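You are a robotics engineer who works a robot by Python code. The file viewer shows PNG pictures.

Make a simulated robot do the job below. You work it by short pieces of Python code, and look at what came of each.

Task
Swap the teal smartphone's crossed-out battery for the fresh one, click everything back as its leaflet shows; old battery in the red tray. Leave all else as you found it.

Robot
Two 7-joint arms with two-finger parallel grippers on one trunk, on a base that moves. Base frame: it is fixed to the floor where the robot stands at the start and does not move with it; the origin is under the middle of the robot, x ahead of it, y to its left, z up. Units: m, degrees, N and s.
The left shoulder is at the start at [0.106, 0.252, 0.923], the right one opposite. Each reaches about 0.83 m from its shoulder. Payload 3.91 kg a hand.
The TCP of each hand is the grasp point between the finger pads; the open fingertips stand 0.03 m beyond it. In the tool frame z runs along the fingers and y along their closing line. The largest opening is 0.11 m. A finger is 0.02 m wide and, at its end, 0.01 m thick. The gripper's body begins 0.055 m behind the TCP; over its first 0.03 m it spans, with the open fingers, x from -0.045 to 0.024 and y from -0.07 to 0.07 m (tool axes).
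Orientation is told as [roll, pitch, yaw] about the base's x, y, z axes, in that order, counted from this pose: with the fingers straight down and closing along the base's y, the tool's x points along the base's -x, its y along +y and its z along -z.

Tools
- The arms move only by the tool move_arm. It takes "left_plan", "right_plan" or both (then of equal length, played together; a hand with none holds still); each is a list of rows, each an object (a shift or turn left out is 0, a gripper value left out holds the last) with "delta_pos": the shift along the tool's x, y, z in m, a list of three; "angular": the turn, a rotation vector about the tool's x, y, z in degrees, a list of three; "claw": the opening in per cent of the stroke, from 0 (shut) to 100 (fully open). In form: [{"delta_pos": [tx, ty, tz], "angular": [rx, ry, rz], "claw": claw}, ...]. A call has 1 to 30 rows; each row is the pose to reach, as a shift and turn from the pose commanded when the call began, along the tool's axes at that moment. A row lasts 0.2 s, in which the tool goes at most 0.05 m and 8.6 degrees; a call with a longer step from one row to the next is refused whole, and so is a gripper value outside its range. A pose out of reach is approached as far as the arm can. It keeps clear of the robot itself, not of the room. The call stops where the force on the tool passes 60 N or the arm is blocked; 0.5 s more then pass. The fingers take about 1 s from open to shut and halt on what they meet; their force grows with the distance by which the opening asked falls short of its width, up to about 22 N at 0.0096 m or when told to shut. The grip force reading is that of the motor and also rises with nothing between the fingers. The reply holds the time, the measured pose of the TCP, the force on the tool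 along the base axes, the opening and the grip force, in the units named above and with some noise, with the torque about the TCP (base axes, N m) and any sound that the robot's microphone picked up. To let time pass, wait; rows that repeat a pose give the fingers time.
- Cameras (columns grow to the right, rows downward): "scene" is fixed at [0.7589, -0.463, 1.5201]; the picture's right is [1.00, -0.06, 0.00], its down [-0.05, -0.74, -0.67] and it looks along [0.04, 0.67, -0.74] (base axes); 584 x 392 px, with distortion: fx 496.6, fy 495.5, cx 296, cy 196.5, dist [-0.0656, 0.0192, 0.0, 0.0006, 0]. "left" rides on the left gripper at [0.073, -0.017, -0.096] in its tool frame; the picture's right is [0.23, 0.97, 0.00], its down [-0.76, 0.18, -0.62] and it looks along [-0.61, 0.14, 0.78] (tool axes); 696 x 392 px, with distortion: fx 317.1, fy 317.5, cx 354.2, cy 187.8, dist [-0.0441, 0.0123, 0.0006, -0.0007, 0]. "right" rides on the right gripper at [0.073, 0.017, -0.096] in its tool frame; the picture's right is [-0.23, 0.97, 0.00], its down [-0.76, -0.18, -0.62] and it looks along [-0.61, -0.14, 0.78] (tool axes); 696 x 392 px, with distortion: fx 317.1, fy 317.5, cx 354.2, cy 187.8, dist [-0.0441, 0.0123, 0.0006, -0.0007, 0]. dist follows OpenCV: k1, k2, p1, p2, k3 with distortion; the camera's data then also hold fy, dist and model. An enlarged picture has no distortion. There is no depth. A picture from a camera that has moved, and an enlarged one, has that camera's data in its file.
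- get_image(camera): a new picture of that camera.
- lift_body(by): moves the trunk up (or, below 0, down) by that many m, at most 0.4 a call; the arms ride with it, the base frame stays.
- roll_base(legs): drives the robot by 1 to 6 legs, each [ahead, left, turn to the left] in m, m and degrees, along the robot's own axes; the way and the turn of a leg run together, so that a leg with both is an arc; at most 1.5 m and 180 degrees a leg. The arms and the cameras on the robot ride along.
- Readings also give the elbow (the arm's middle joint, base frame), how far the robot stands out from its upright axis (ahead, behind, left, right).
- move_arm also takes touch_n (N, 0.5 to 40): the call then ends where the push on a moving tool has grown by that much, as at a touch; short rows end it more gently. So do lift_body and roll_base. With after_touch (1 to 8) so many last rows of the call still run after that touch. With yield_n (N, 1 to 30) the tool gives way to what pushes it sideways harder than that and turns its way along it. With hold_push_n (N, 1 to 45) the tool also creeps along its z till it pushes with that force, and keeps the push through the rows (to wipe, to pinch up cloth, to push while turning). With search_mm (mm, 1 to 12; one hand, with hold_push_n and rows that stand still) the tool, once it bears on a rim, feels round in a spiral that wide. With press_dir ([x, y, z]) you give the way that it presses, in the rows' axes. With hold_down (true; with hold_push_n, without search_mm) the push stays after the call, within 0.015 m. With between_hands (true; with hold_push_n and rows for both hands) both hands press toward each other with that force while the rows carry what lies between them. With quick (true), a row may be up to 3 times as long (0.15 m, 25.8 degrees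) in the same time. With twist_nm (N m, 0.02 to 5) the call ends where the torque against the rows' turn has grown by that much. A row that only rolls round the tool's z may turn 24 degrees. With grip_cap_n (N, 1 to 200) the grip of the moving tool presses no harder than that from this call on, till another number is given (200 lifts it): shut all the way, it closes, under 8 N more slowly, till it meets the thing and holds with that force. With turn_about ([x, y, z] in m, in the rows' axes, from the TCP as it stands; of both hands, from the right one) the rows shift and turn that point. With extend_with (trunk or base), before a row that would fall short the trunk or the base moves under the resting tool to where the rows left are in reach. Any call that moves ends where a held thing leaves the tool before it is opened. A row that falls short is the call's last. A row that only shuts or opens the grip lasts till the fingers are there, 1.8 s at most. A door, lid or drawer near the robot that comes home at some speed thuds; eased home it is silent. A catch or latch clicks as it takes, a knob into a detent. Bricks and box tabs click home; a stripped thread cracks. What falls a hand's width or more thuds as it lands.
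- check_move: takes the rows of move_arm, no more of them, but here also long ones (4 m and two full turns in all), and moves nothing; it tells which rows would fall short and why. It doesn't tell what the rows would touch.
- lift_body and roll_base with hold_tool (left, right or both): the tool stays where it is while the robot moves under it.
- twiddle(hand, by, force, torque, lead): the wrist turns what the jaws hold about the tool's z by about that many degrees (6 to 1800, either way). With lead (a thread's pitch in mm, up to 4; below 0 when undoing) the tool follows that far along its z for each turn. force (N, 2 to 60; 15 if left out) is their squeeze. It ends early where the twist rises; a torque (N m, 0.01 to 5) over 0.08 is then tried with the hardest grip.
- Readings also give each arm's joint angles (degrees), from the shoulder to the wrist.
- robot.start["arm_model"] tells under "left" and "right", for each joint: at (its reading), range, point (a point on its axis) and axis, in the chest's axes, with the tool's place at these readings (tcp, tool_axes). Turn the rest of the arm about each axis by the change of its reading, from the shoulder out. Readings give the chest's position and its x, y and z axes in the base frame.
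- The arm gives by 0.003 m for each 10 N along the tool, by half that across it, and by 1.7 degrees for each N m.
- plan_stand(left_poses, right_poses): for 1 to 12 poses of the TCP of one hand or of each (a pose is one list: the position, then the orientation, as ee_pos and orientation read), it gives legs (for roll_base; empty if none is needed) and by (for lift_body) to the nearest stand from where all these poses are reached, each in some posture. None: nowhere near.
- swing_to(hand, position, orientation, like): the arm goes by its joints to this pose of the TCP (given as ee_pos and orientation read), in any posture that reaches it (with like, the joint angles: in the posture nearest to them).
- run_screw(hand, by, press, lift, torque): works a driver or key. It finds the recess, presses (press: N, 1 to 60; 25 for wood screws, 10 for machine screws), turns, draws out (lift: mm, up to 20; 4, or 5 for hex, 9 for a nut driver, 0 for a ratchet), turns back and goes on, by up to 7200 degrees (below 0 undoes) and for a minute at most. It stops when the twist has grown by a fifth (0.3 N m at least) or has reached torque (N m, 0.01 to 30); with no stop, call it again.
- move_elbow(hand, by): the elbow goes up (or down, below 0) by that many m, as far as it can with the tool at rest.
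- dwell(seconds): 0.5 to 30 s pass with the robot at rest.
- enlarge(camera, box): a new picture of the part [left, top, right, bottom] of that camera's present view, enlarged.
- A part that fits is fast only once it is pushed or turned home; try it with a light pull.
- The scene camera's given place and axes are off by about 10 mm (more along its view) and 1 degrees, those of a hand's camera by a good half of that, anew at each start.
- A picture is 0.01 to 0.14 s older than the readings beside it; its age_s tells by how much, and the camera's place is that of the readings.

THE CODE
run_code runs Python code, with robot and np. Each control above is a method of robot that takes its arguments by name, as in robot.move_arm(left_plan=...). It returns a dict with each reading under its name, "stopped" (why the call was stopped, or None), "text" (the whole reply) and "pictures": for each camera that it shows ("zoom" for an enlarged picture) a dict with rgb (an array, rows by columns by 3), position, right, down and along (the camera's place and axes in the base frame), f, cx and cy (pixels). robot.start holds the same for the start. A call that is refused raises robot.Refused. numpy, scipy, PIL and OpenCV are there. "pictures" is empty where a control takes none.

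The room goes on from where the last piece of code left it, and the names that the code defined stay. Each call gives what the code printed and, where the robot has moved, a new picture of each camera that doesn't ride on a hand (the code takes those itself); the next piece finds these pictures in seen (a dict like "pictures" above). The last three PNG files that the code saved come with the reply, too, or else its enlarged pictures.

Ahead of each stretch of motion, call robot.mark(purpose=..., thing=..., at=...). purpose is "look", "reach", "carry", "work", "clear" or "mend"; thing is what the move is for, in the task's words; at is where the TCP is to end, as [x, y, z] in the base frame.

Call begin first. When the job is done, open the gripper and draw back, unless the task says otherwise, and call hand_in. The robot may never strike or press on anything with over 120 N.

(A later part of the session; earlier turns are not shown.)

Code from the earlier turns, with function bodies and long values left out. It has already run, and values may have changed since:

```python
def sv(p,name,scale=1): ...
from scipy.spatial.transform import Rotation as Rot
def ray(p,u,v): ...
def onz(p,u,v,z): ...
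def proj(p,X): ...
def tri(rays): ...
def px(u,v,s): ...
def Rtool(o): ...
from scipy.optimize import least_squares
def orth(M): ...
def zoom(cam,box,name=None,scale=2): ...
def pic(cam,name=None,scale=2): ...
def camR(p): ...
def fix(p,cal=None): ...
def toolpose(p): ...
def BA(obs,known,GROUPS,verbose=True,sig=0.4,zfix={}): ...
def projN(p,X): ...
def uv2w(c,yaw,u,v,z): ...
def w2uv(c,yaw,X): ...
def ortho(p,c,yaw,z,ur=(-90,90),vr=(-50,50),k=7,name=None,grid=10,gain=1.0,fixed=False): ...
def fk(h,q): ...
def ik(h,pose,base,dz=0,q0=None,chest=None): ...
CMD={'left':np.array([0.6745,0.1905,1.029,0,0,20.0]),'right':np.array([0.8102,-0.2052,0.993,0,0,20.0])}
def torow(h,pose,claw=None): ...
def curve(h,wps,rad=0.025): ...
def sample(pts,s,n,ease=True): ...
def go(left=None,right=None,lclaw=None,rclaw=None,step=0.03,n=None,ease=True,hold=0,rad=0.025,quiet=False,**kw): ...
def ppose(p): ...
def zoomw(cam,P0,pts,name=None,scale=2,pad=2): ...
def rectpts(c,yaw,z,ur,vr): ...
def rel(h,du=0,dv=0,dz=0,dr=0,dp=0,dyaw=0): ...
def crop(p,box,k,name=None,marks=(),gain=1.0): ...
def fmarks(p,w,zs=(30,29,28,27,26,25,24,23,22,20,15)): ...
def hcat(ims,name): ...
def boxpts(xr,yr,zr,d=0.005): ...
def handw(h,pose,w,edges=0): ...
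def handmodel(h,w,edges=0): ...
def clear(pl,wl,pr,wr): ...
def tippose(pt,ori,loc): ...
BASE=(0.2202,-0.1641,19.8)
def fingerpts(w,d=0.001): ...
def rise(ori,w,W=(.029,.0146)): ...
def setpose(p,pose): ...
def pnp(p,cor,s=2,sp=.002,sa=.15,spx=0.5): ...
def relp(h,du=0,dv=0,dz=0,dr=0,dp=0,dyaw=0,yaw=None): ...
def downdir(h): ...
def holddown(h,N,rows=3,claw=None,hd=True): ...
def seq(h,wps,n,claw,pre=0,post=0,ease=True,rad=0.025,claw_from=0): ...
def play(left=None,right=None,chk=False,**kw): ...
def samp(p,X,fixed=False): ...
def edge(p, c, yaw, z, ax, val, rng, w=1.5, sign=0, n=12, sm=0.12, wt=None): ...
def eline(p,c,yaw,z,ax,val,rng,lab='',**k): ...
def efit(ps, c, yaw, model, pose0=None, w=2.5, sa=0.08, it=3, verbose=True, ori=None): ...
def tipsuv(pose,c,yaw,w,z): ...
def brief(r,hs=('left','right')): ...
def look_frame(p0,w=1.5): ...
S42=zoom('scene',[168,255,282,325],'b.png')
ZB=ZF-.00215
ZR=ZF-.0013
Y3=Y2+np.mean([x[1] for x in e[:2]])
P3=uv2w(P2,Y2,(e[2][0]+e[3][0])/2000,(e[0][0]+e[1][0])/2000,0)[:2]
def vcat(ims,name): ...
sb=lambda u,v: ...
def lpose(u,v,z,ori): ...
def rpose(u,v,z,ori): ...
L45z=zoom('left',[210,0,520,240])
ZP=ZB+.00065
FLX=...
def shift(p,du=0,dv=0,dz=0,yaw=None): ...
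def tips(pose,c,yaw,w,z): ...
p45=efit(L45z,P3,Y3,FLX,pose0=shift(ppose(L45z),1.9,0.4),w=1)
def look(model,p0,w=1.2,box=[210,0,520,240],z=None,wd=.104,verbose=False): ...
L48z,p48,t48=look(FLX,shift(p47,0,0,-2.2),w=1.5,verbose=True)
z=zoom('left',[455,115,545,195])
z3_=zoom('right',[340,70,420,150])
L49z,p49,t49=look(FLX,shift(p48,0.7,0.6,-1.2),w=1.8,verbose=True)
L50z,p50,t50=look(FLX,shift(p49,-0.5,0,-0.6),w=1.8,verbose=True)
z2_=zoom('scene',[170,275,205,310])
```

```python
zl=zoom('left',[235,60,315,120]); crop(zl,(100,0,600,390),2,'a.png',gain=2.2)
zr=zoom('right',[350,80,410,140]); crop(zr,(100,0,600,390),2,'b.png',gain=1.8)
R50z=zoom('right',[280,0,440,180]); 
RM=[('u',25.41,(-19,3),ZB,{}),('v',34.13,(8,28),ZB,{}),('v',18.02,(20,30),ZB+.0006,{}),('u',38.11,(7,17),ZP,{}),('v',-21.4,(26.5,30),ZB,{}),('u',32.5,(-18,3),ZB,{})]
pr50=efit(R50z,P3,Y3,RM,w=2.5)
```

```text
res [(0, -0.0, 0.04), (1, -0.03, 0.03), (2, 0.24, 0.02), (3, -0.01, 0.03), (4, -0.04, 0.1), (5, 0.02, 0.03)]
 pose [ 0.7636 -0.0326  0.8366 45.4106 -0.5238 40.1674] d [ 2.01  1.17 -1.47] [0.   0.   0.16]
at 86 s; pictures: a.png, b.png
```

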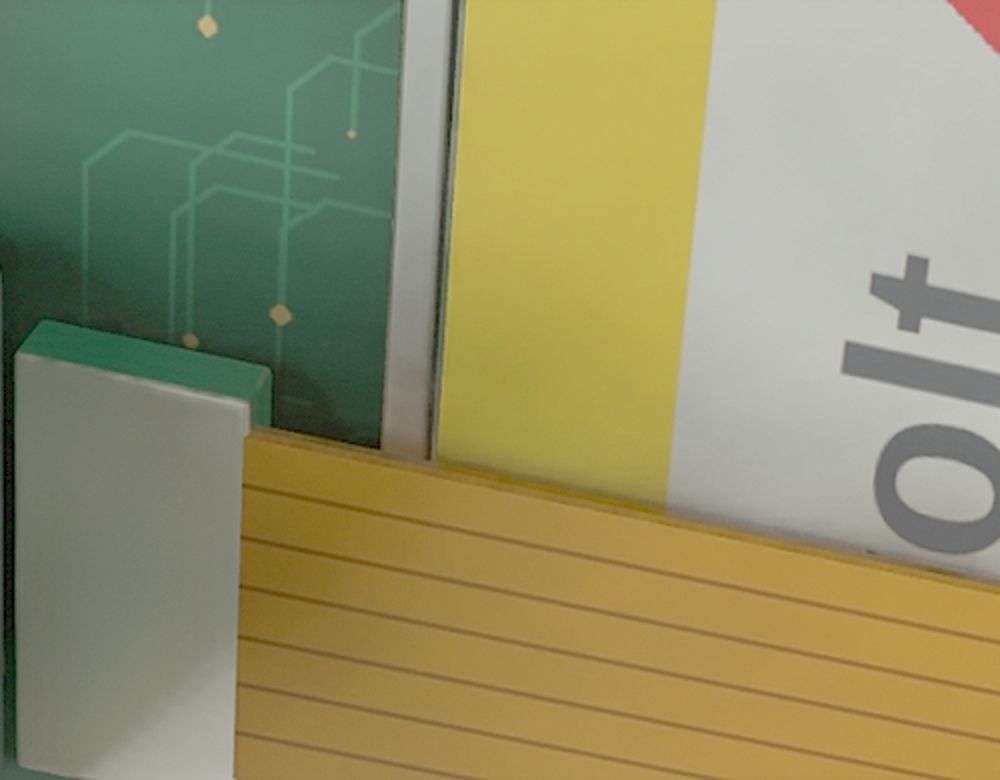

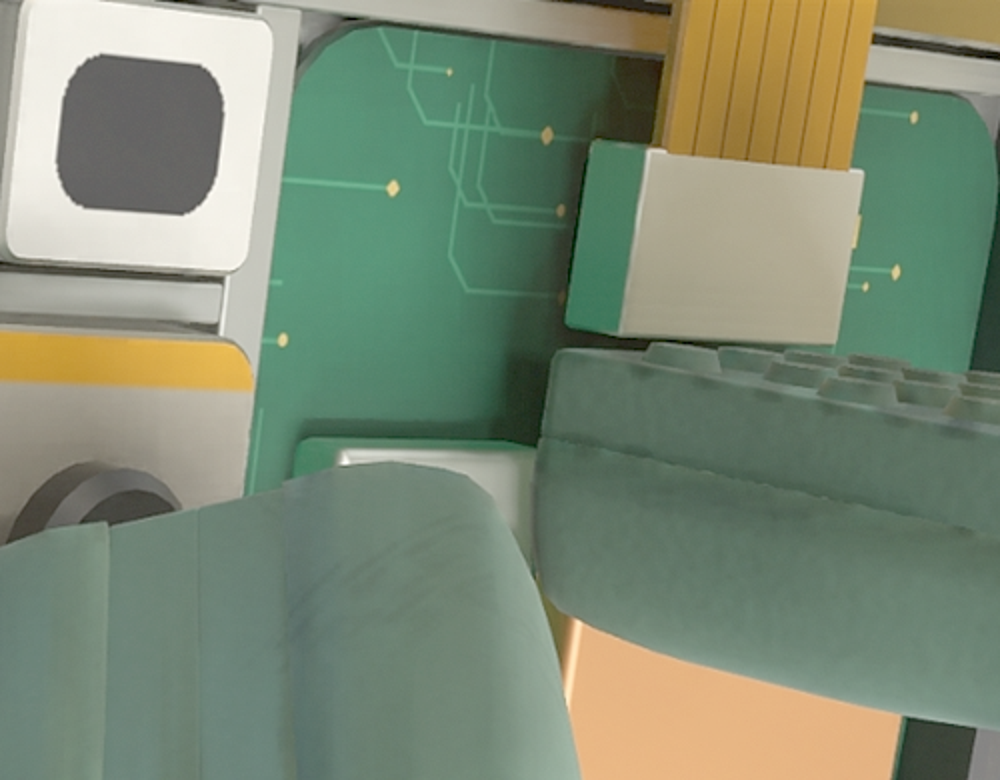

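```python
TIP=np.array([-.0011,0,.03189])
def ltarget(u,v,h,roll=0,pitch=0,dyaw=90,z=None): return tippose(uv2w(P3,Y3,u/1000,v/1000,(ZB if z is None else z)+h/1000),[roll,pitch,Y3+dyaw],TIP)
# present command in the phone's frame: measured pose plus the elastic give
CMD['left']=shift(p50,0.9,0.1,-2.3); CMD['left'][3:]=[-0.05,-0.2,102.45]
robot.mark(purpose='reach',thing="smartphone's flex cable",at=[0.678,0.002,0.838])
a=ltarget(-6.9,12.3,1.2); b=ltarget(-6.9,10.2,2.2,pitch=9)
r=play([(a,98),((a+b)/2,98),(b,98)])
L51z,p51,t51=look(FLX,b,w=2.2,verbose=True)
```

```text
left t 87.9 pos [0.6778, 0.0045, 0.8401] [0.0, 8.9, 102.1] F [0.4, -0.1, -0.1] Fm None M [0.06, 0.01, 0.0] w 0.1082 ff 0.0 | cmd [  0.6784   0.0025   0.8411   0.       9.     102.4686]
right t 87.9 pos [0.7619, -0.0332, 0.8352] [45.4, -0.5, 40.2] F [-1.3, 1.8, 13.0] Fm None M [0.23, 0.05, -0.01] w 0.0 ff 17.6 | cmd [ 0.7621 -0.0327  0.8383 45.     -0.1    40.3   ]
 res [(0, -0.06, 0.01), (1, -0.03, 0.01), (2, 0.09, 0.02), (3, 0.03, 0.01), (4, 0.05, 0.02), (5, -0.03, 0.01), (6, -0.05, 0.02), (7, 0.06, 0.01), (8, -0.04, 0.04)]
 pose [  0.6789   0.0037   0.8404   0.0694   8.8585 102.4383] d [ 0.62  0.64 -0.72] [0.   0.01 0.02]
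 tips uv [[45.82, 11.34], [-6.18, 11.38], [-58.18, 11.42]] h [1.45 1.52 1.58] rp [0.07 8.86] dyaw 89.97
at 88 s; pictures: scene, 249_zoom.png
```

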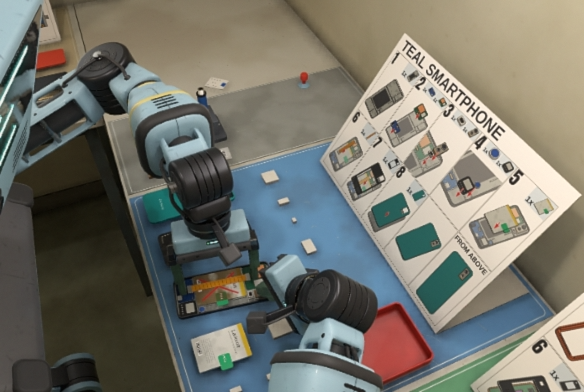

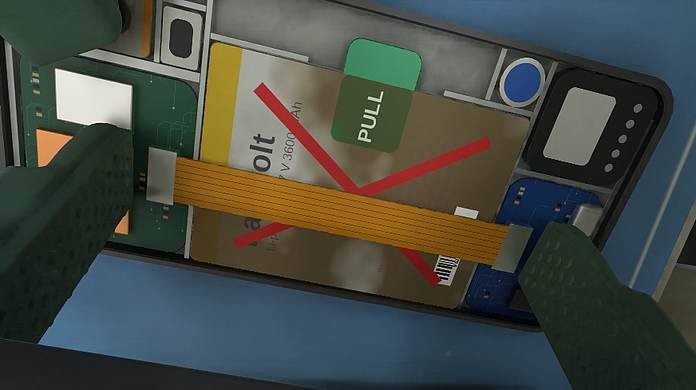

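```python
r=play(seq('left',[relp('left',dz=-2.3,dv=-1.5,du=-0.6)],2,98,post=1))
L52z,p52,t52=look(FLX,shift(p51,-.6,-1.5,-1.6),w=2.2)
if t52[2]<0.4:
    r=play([(relp('left'),91)]*2)
    L53z,p53,t53=look(FLX,p52,w=1.5,verbose=True)
zr=zoom('right',[350,80,410,140]); crop(zr,(100,0,600,390),2,'b.png',gain=1.8)
z2_=zoom('scene',[170,275,205,310]); crop(z2_,(50,0,530,390),2,'a.png',gain=2)
```

```text
left t 88.6 pos [0.6778, 0.0046, 0.8384] [-0.2, 9.2, 102.3] F [-0.7, 0.6, 4.0] Fm None M [0.09, -0.11, 0.04] w 0.1076 ff 0.1 | cmd [  0.6781   0.0009   0.8388   0.       9.     102.4686]
right t 88.6 pos [0.7619, -0.0332, 0.8352] [45.4, -0.5, 40.2] F [0.3, 0.1, 12.0] Fm None M [0.19, 0.06, -0.03] w 0.0 ff 17.3 | cmd [ 0.7621 -0.0327  0.8383 45.     -0.1    40.3   ]
 tips uv [[45.52, 10.42], [-6.48, 10.32], [-58.48, 10.22]] h [0.82 0.74 0.66] rp [-0.09  9.16] dyaw 90.09
at 89 s; pictures: scene, b.png, a.png
```

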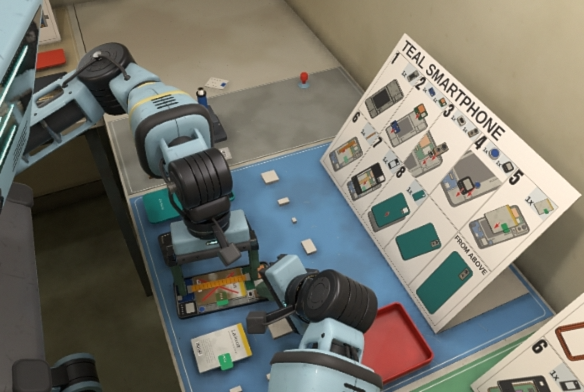

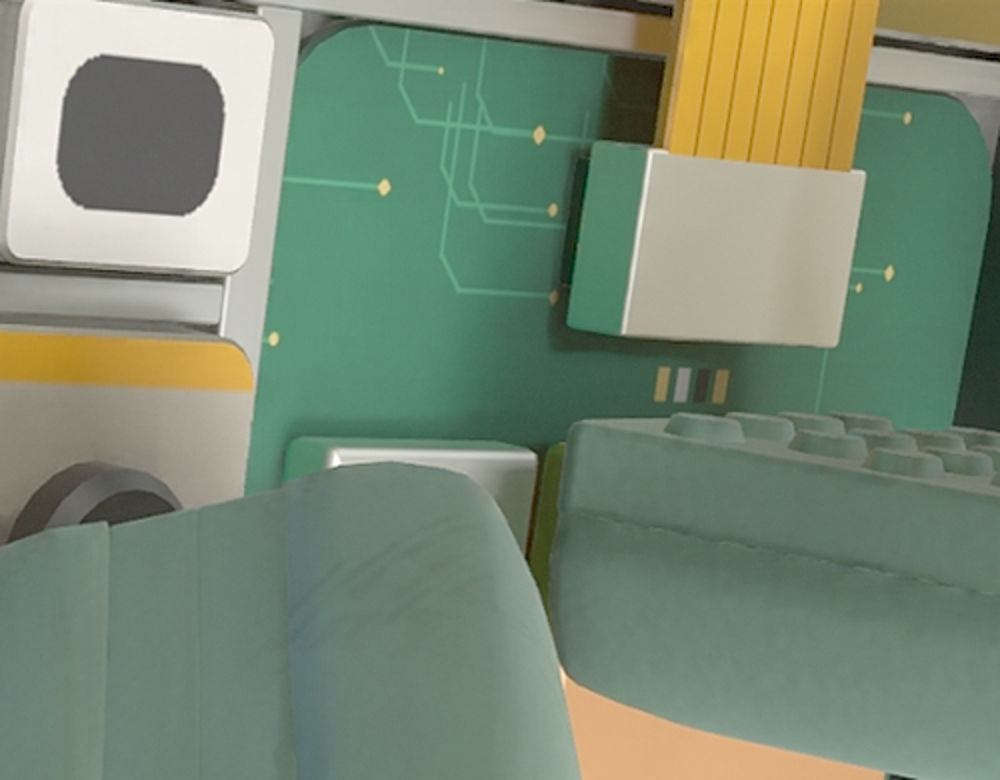

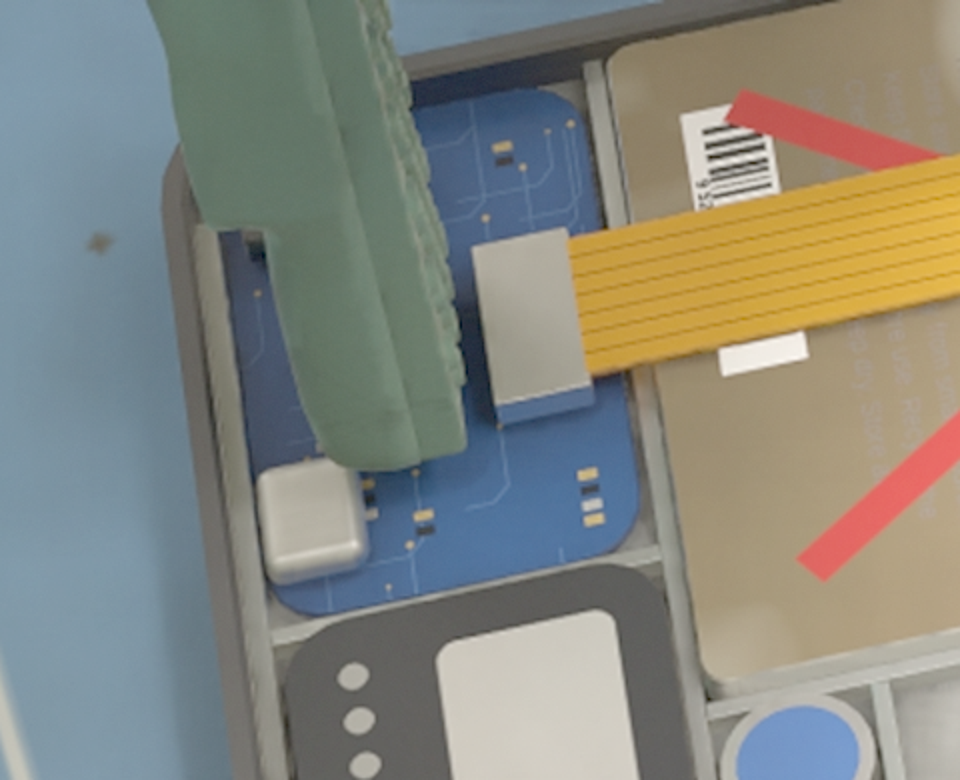

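```python
a=relp('left',dz=1.2,dv=0.3,du=-0.2)
r=play([(a,98),(a,91),(a,91),(a,91)])
L53z,p53,t53=look(FLX,p52,w=1.5,verbose=True); sv(L53z,'a.png',2)
zr=zoom('right',[350,80,410,140]); crop(zr,(100,0,600,390),2,'b.png',gain=1.8)
```

```text
left t 89.7 pos [0.6774, 0.0043, 0.8382] [-0.3, 9.2, 102.4] F [0.2, -0.2, 2.1] Fm [1.19, 0.19, 1.45] M [-0.03, -0.03, 0.01] w 0.1038 ff 8.4 | cmd [  0.6779   0.0011   0.84     0.       9.     102.4686]
right t 89.7 pos [0.7619, -0.0332, 0.8352] [45.4, -0.5, 40.2] F [-1.0, -0.8, 12.7] Fm [-0.11, -0.25, 12.87] M [0.18, 0.09, -0.02] w 0.0 ff 17.4 | cmd [ 0.7621 -0.0327  0.8383 45.     -0.1    40.3   ]
 res [(0, -0.06, 0.0), (1, -0.03, 0.01), (2, 0.14, 0.05), (3, 0.03, 0.01), (4, 0.08, 0.02), (5, -0.02, 0.02), (6, -0.07, 0.02), (7, 0.06, 0.02), (8, -0.04, 0.06)]
 pose [  0.6782   0.0025   0.8396  -0.2669   9.1333 102.7088] d [0.39 0.92 0.88] [0.01 0.01 0.27]
 tips uv [[45.1, 10.45], [-6.9, 10.19], [-58.9, 9.93]] h [0.9  0.66 0.42] rp [-0.27  9.13] dyaw 90.24
at 90 s; pictures: scene, a.png, b.png
```

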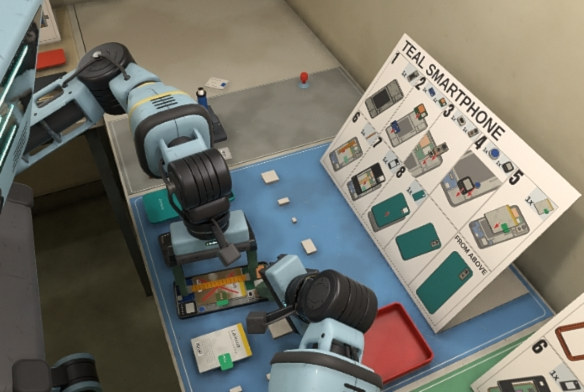

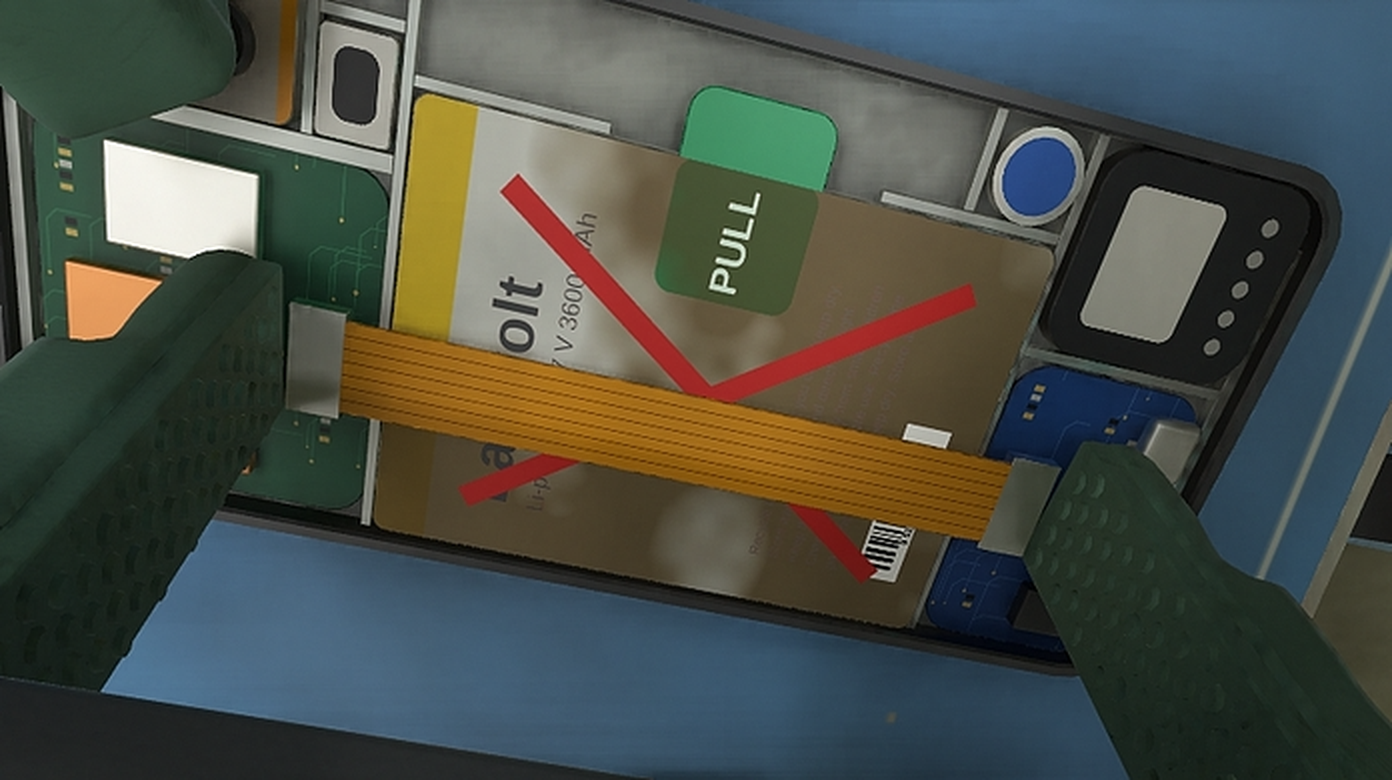

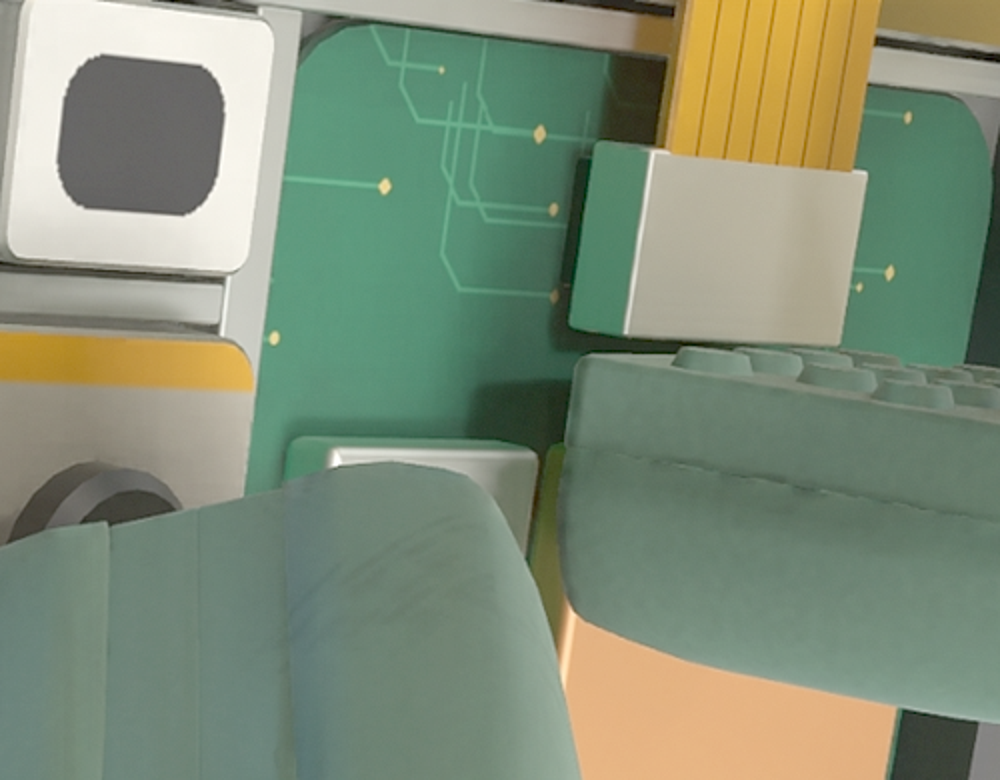

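```python
robot.mark(purpose='work',thing="smartphone's flex cable",at=[0.678,0.002,0.845])
r=play(seq('left',[relp('left',dz=5.5)],2,90,ease=False,post=1))
L54z=zoom('left',[210,0,520,240],'a.png')
zr=zoom('right',[320,0,440,150]); crop(zr,(100,0,600,390),2,'b.png',gain=1.8)
z2_=zoom('scene',[170,270,235,320]); crop(z2_,(0,0,584,390),2,'c.png',gain=2)
```

```text
left t 90.7 pos [0.677, 0.0038, 0.844] [0.2, 9.2, 102.4] F [0.2, 0.1, -0.9] Fm None M [0.01, -0.02, 0.01] w 0.0986 ff 0.0 | cmd [  0.677    0.0038   0.844    0.2      9.2    102.4   ]
right t 90.7 pos [0.7621, -0.0332, 0.8352] [45.4, -0.5, 40.2] F [1.0, -0.2, 12.3] Fm None M [0.19, 0.06, -0.03] w 0.0 ff 17.3 | cmd [ 0.7621 -0.0327  0.8383 45.     -0.1    40.3   ]
  >> ['stopped in row 3 (left hand): the held thing left the tool; the commanded pose is now the measured one']
at 91 s; pictures: scene, a.png, b.png, c.png
```

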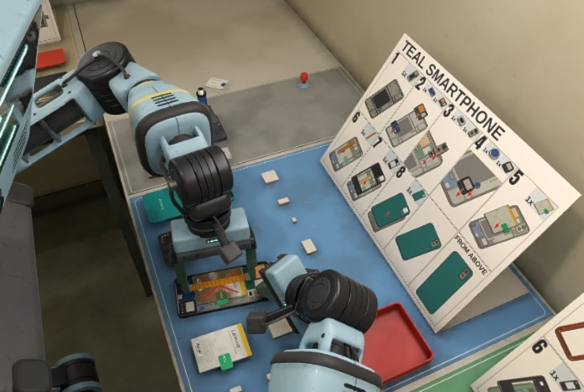

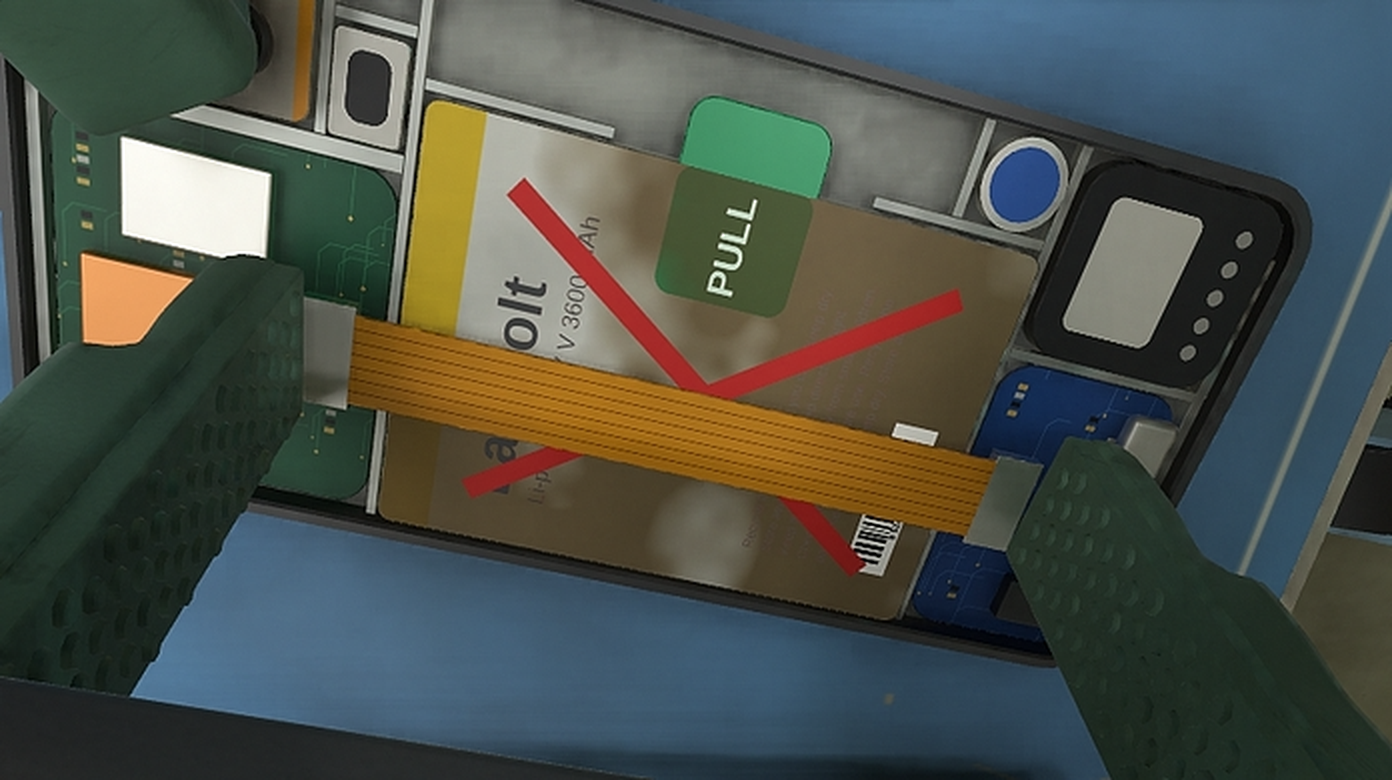

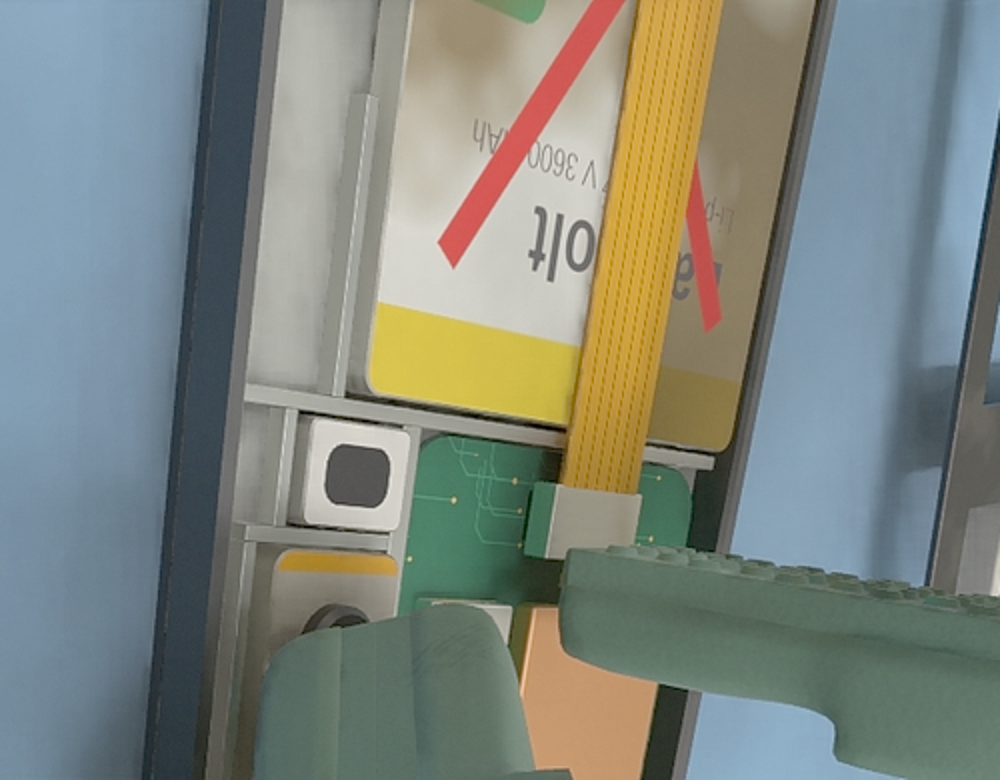

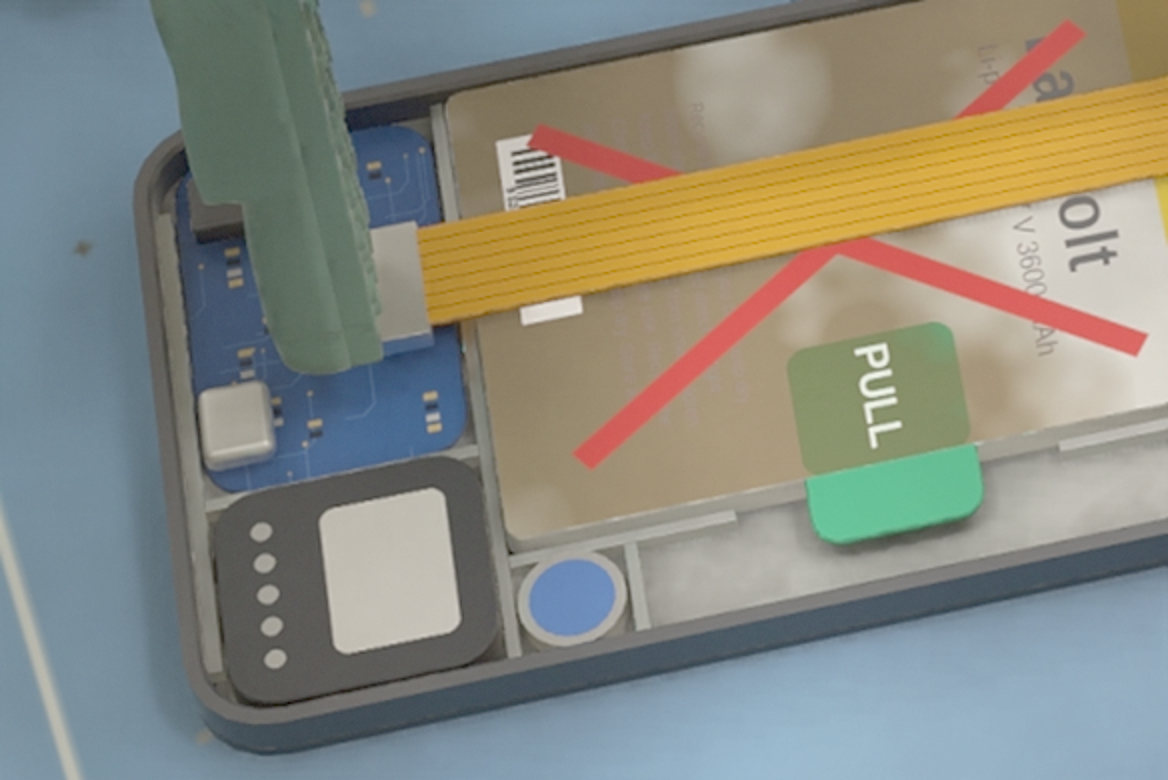

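```python
p54=efit(L54z,P3,Y3,FLX,pose0=shift(p53,0,0,5),w=2); t54=tips(p54,P3,Y3,.104,ZB)
COR=np.array([-.0111,0,.03189])
def lcorner(u,v,h,roll=0,pitch=40,dyaw=90):
    # roll is about the level axis across the closing line
    R=Rot.from_euler('z',Y3+dyaw,degrees=True)*Rot.from_euler('x',roll,degrees=True)*Rot.from_euler('y',pitch,degrees=True)
    return tippose(uv2w(P3,Y3,u/1000,v/1000,ZB+h/1000),R.as_euler('xyz',degrees=True),COR)
def corners(pose,w):
    R=Rtool(pose[3:]); P=np.array([pose[:3]+R@(COR+[0,s*w/2,0]) for s in (-1,0,1)]); uv=w2uv(P3,Y3,P)*1000; o=np.c_[uv,(P[:,2]-ZB)*1000]
    print(' corners far/mid/near',o.round(2).tolist()); return o
tl=lcorner(-6.9,12.5,-1.9,roll=-1.15); corners(tl,.104)
print(ik('left',tl,BASE,q0=[140,20,-85,100,-75,65,-14]))
for u,v,o in [(-63,-21.5,(45,0,5)),(-63,-21.5,(48,0,8)),(-63,-22.5,(45,0,10))]:
    pr=rpose(u,v,ZB,[o[0],o[1],Y3+o[2]]); print(o,clear(tl,.107,pr,0),clear(lcorner(-7.5,14,-2.3),.083,pr,0),ik('right',pr,BASE,q0=[130,40,-80,100,115,-61,60]))
pr=rpose(-63,-22,ZB,[45,0,Y3+8])
print(robot.check_move(left_plan=[torow('left',tl+[0,0,.004,0,0,0],97)]*2,right_plan=[torow('right',pr+[0,0,.02,0,0,0],0),torow('right',pr,0)])['text'])
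```

```text
res [(0, -0.06, 0.01), (1, -0.01, 0.01), (2, 0.15, 0.06), (3, 0.03, 0.01), (4, 0.07, 0.03), (5, -0.21, 0.18), (6, -0.09, 0.04), (7, 0.05, 0.02), (8, -0.23, 0.05)]
 pose [  0.6788   0.0014   0.8444   0.2006   9.0702 103.6165] d [ 1.73 -0.63  1.05] [0.   0.01 1.13]
 tips uv [[45.23, 10.02], [-6.76, 9.01], [-58.75, 8.0]] h [5.34 5.52 5.7 ] rp [0.2  9.07] dyaw 91.15
 corners far/mid/near [[45.09, 12.5, -0.86], [-6.9, 12.5, -1.9], [-58.89, 12.5, -2.94]]
(array([122.,  33., -70., 110., -77.,  69., -23.]), 0.0, 34, array([0.46, 0.36, 0.89]))
(45, 0, 5) (6, 'fing', 'fing', 34) (7, 'fing', 'fing', 34) (array([114.,  43., -63., 130.,  94., -65.,  86.]), 0.0, 14, array([ 0.72, -0.48,  0.87]))
(48, 0, 8) (7, 'fing', 'fing', 29) (8, 'fing', 'fing', 29) (array([111.,  44., -60., 129.,  97., -64.,  80.]), 0.0, 15, array([ 0.71, -0.48,  0.85]))
(45, 0, 10) (7, 'fing', 'fing', 34) (7, 'fing', 'fing', 34) (array([114.,  43., -62., 127.,  99., -66.,  79.]), 0.0, 17, array([ 0.72, -0.47,  0.86]))
every row is in reach
at 91 s; pictures: scene
```

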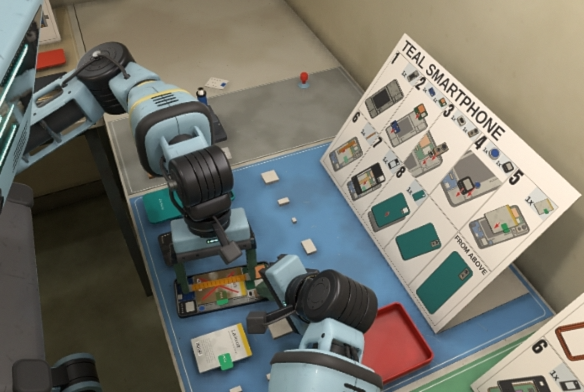

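```python
ZRB=ZB-.0023
for nm,z,p in (('45',L45z,p45),('53',L53z,p53),('54',L54z,p54)):
    q=setpose(z,p); print(nm)
    for zz_,a in ((ZB+.0006,('v',18.02,(-45,-30))),(ZB+.0006,('v',18.02,(8,24))),(ZRB,('v',-23.2,(11,31))),(ZRB,('v',-23.2,(-33,-25))),(ZR,('v',35,(-45,30))),(ZB,('v',34.13,(-42,28)))): eline(q,P3,Y3,zz_,*a,w=0.6)
vcat([ortho(setpose(L53z,p53),P3,Y3,ZB,ur=(-85,75),vr=(-30,40),k=8,gain=1.6),ortho(setpose(L54z,p54),P3,Y3,ZB,ur=(-85,75),vr=(-30,40),k=8,gain=1.6)],'a.png')
S54=zoom('scene',[168,255,282,325]); ortho(S54,P3,Y3,ZR,name='b.png',gain=1.6)
```

```text
45
 v=17.94 at -38  ang 0.45 sd 0.087 n12
 v=18.19 at 16  ang 0.21 sd 0.040 n12
 v=-22.90 at 21  ang 0.23 sd 0.008 n12
 v=-23.13 at -29  ang 0.23 sd 0.022 n12
 v=34.79 at -8  ang -0.21 sd 0.216 n12
 v=34.20 at -7  ang 0.21 sd 0.019 n12
53
 v=17.93 at -38  ang -0.26 sd 0.162 n12
 v=18.20 at 16  ang 0.28 sd 0.040 n12
 v=-22.93 at 21  ang 0.21 sd 0.005 n12
 v=-23.14 at -29  ang 0.28 sd 0.007 n12
 v=34.78 at -8  ang 0.34 sd 0.006 n11
 v=34.27 at -7  ang 0.16 sd 0.009 n11
54
 v=17.85 at -38  ang -0.10 sd 0.233 n12
 v=17.91 at 16  ang 0.54 sd 0.059 n12
 v=-23.17 at 21  ang 0.24 sd 0.006 n12
 v=-23.39 at -29  ang 0.32 sd 0.011 n12
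 v=35.11 at -8  ang 0.15 sd 0.308 n12
 v=34.27 at -7  ang 0.20 sd 0.013 n11
at 91 s; pictures: a.png, b.png
```

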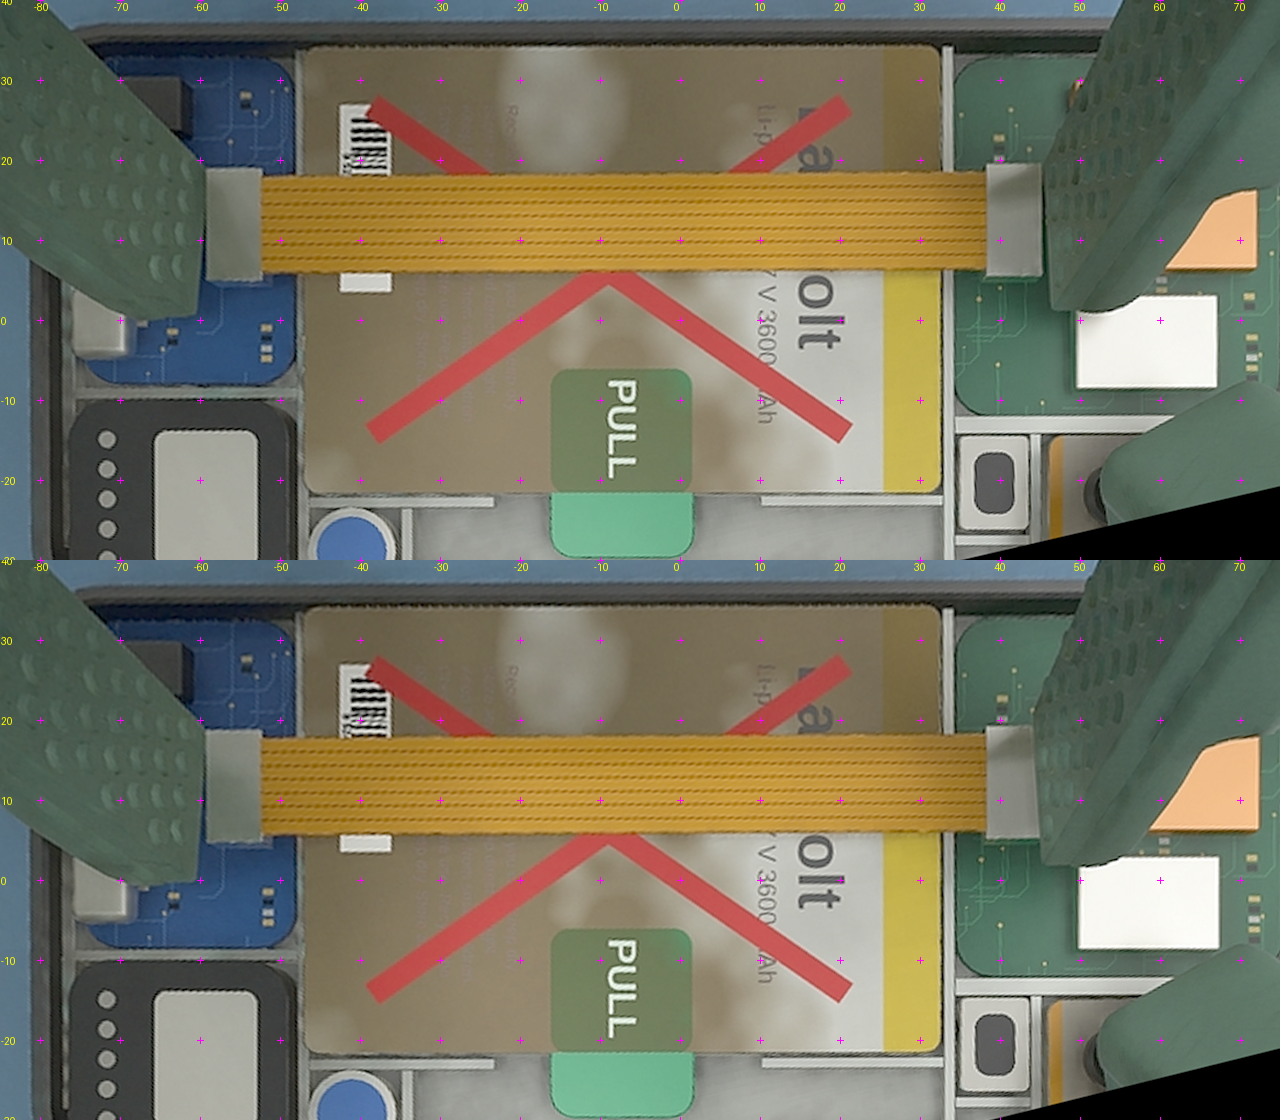

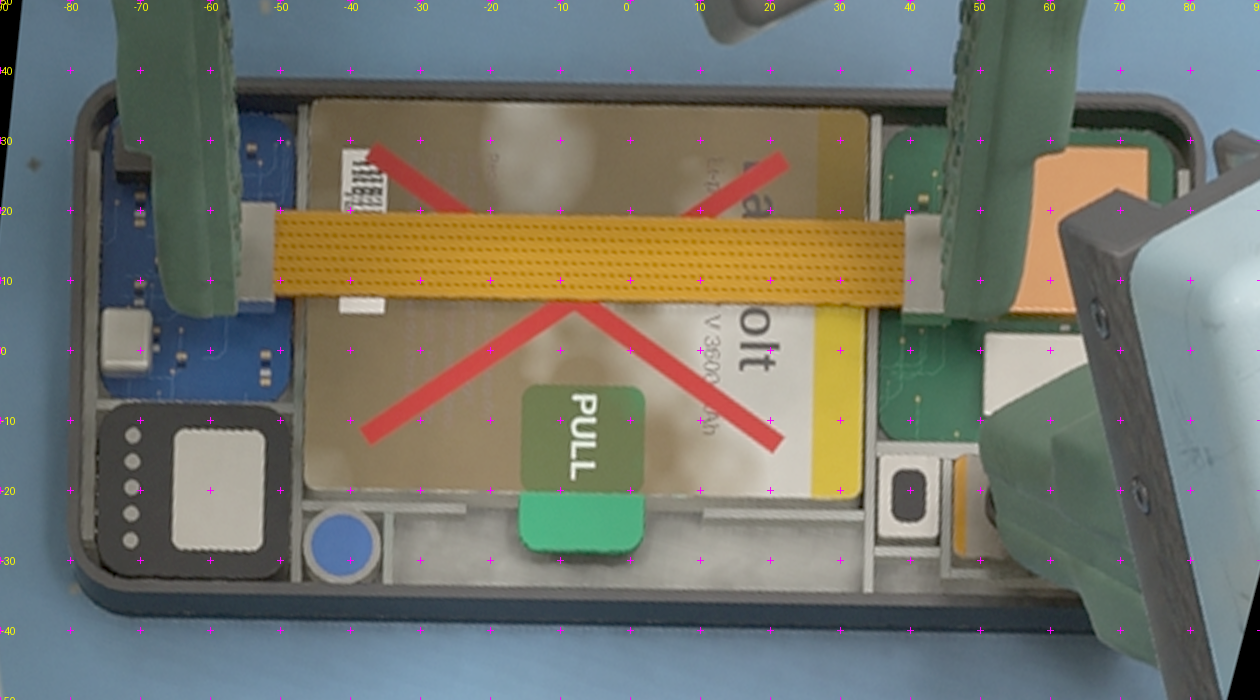

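```python
print(FLX)
S60=zoom('scene',[168,255,282,325],'S60.png')
L60=zoom('left',[210,0,520,240],'L60.png')
Sf=pic('scene','Sf.png')
```

```text
[('u', 25.41, (-19, 3), 0.80725, {}), ('v', -6.02, (-13, -2), 0.80725, {}), ('v', 34.13, (-42, 28), 0.80725, {}), ('u', -16.25, (-19, -9), 0.80725, {}), ('u', -58.98, (7, 17), 0.8079000000000001, {}), ('u', 45.01, (7, 17), 0.8079000000000001, {}), ('u', -52.05, (7, 17), 0.8079000000000001, {}), ('u', 38.11, (7, 17), 0.8079000000000001, {}), ('v', 18.02, (-22, 2), 0.8078500000000001, {})]
at 91 s; pictures: S60.png, L60.png, Sf.png
```

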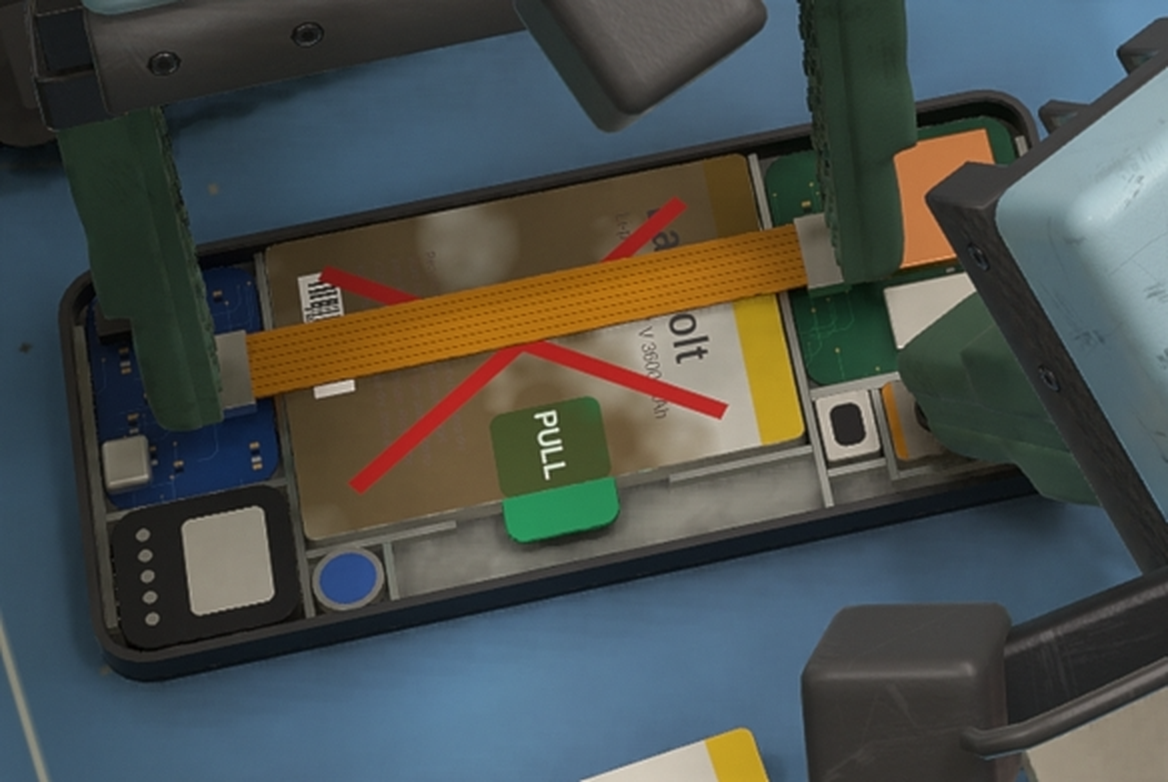

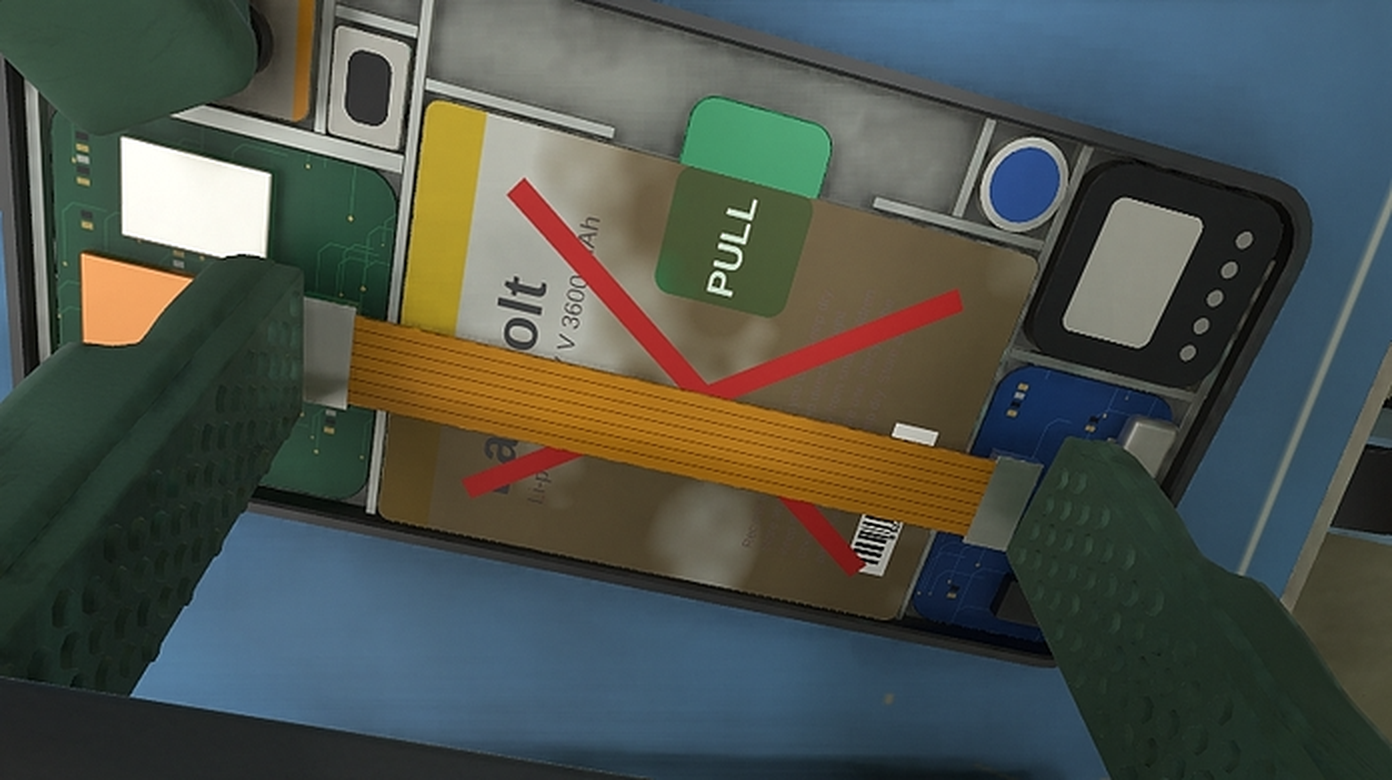

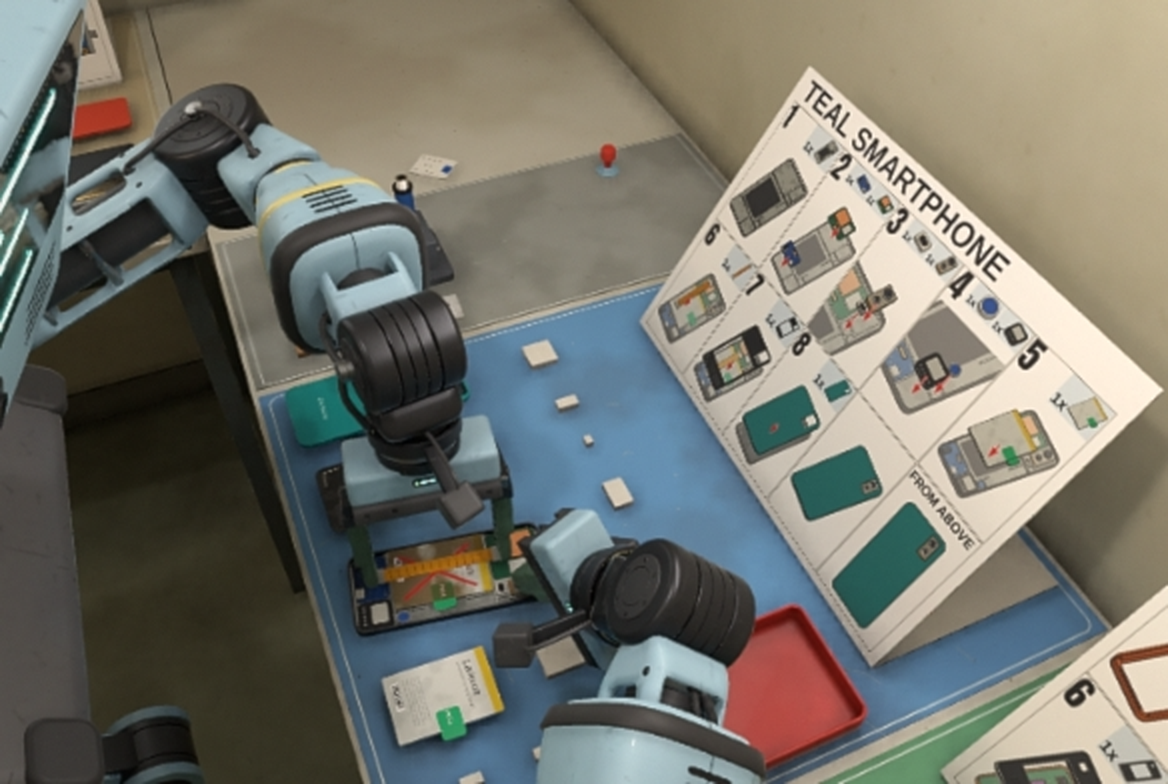

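```python
def ofit(p,c,yaw,model,w=2.0,it=3,verbose=True):
    # pose of the thing (c,yaw) from its edges in picture p
    c=np.array(c[:2],float)
    for k in range(it):
        D=[]
        for j,(ax,val,rng,z,op) in enumerate(model):
            o=edge(p,c,yaw,z,ax,val,rng,w=(w,max(.8,w/3),.5,.5)[k],**op)
            if len(o): D.append((j,uv2w(c,yaw,o[:,0]/1000,o[:,1]/1000,z)))
        res=lambda x:[w2uv(x[:2],x[2],X)[:,1 if model[j][0]=='v' else 0]*1000-model[j][1] for j,X in D]
        s=least_squares(lambda x:np.concatenate(res(x)),np.r_[c,yaw],x_scale=[.001,.001,.5],loss='soft_l1',f_scale=.1)
        c,yaw=s.x[:2],s.x[2]
    if verbose: print(' res',[(j,round(float(np.median(r)),2),round(float(r.std()),2)) for (j,_),r in zip(D,res(s.x))]); print(' pose',c,round(yaw,2))
    return c,yaw
a=ofit(S42,P3,Y3,FLX,w=1.2)
b=ofit(S60,uv2w(P3,Y3,.0008,.0005,0),11.6,FLX[:4]+FLX[6:],w=1.5)
print(w2uv(a[0],a[1],b[0])*1000,b[1]-a[1])
vcat([ortho(S42,a[0],a[1],ZB,(-90,90),(-45,45),7,None,10),ortho(S60,b[0],b[1],ZB,(-90,90),(-45,45),7,None,10)],'o.png')
```

```text
res [(0, 0.01, 0.01), (1, 0.0, 0.02), (2, -0.02, 0.04), (3, 0.02, 0.03), (4, -0.01, 0.02), (5, -0.01, 0.02), (6, 0.0, 0.02), (7, -0.01, 0.02), (8, 0.01, 0.03)]
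 pose [ 0.6882 -0.0098] 12.4
 res [(0, -0.01, 0.01), (1, 0.03, 0.02), (2, 0.07, 0.03), (3, 0.0, 0.03), (4, -0.0, 0.02), (5, 0.01, 0.02), (6, -0.16, 0.03)]
 pose [ 0.6887 -0.0082] 11.36
[0.8579 1.4112] -1.043123556274951
at 91 s; pictures: o.png
```

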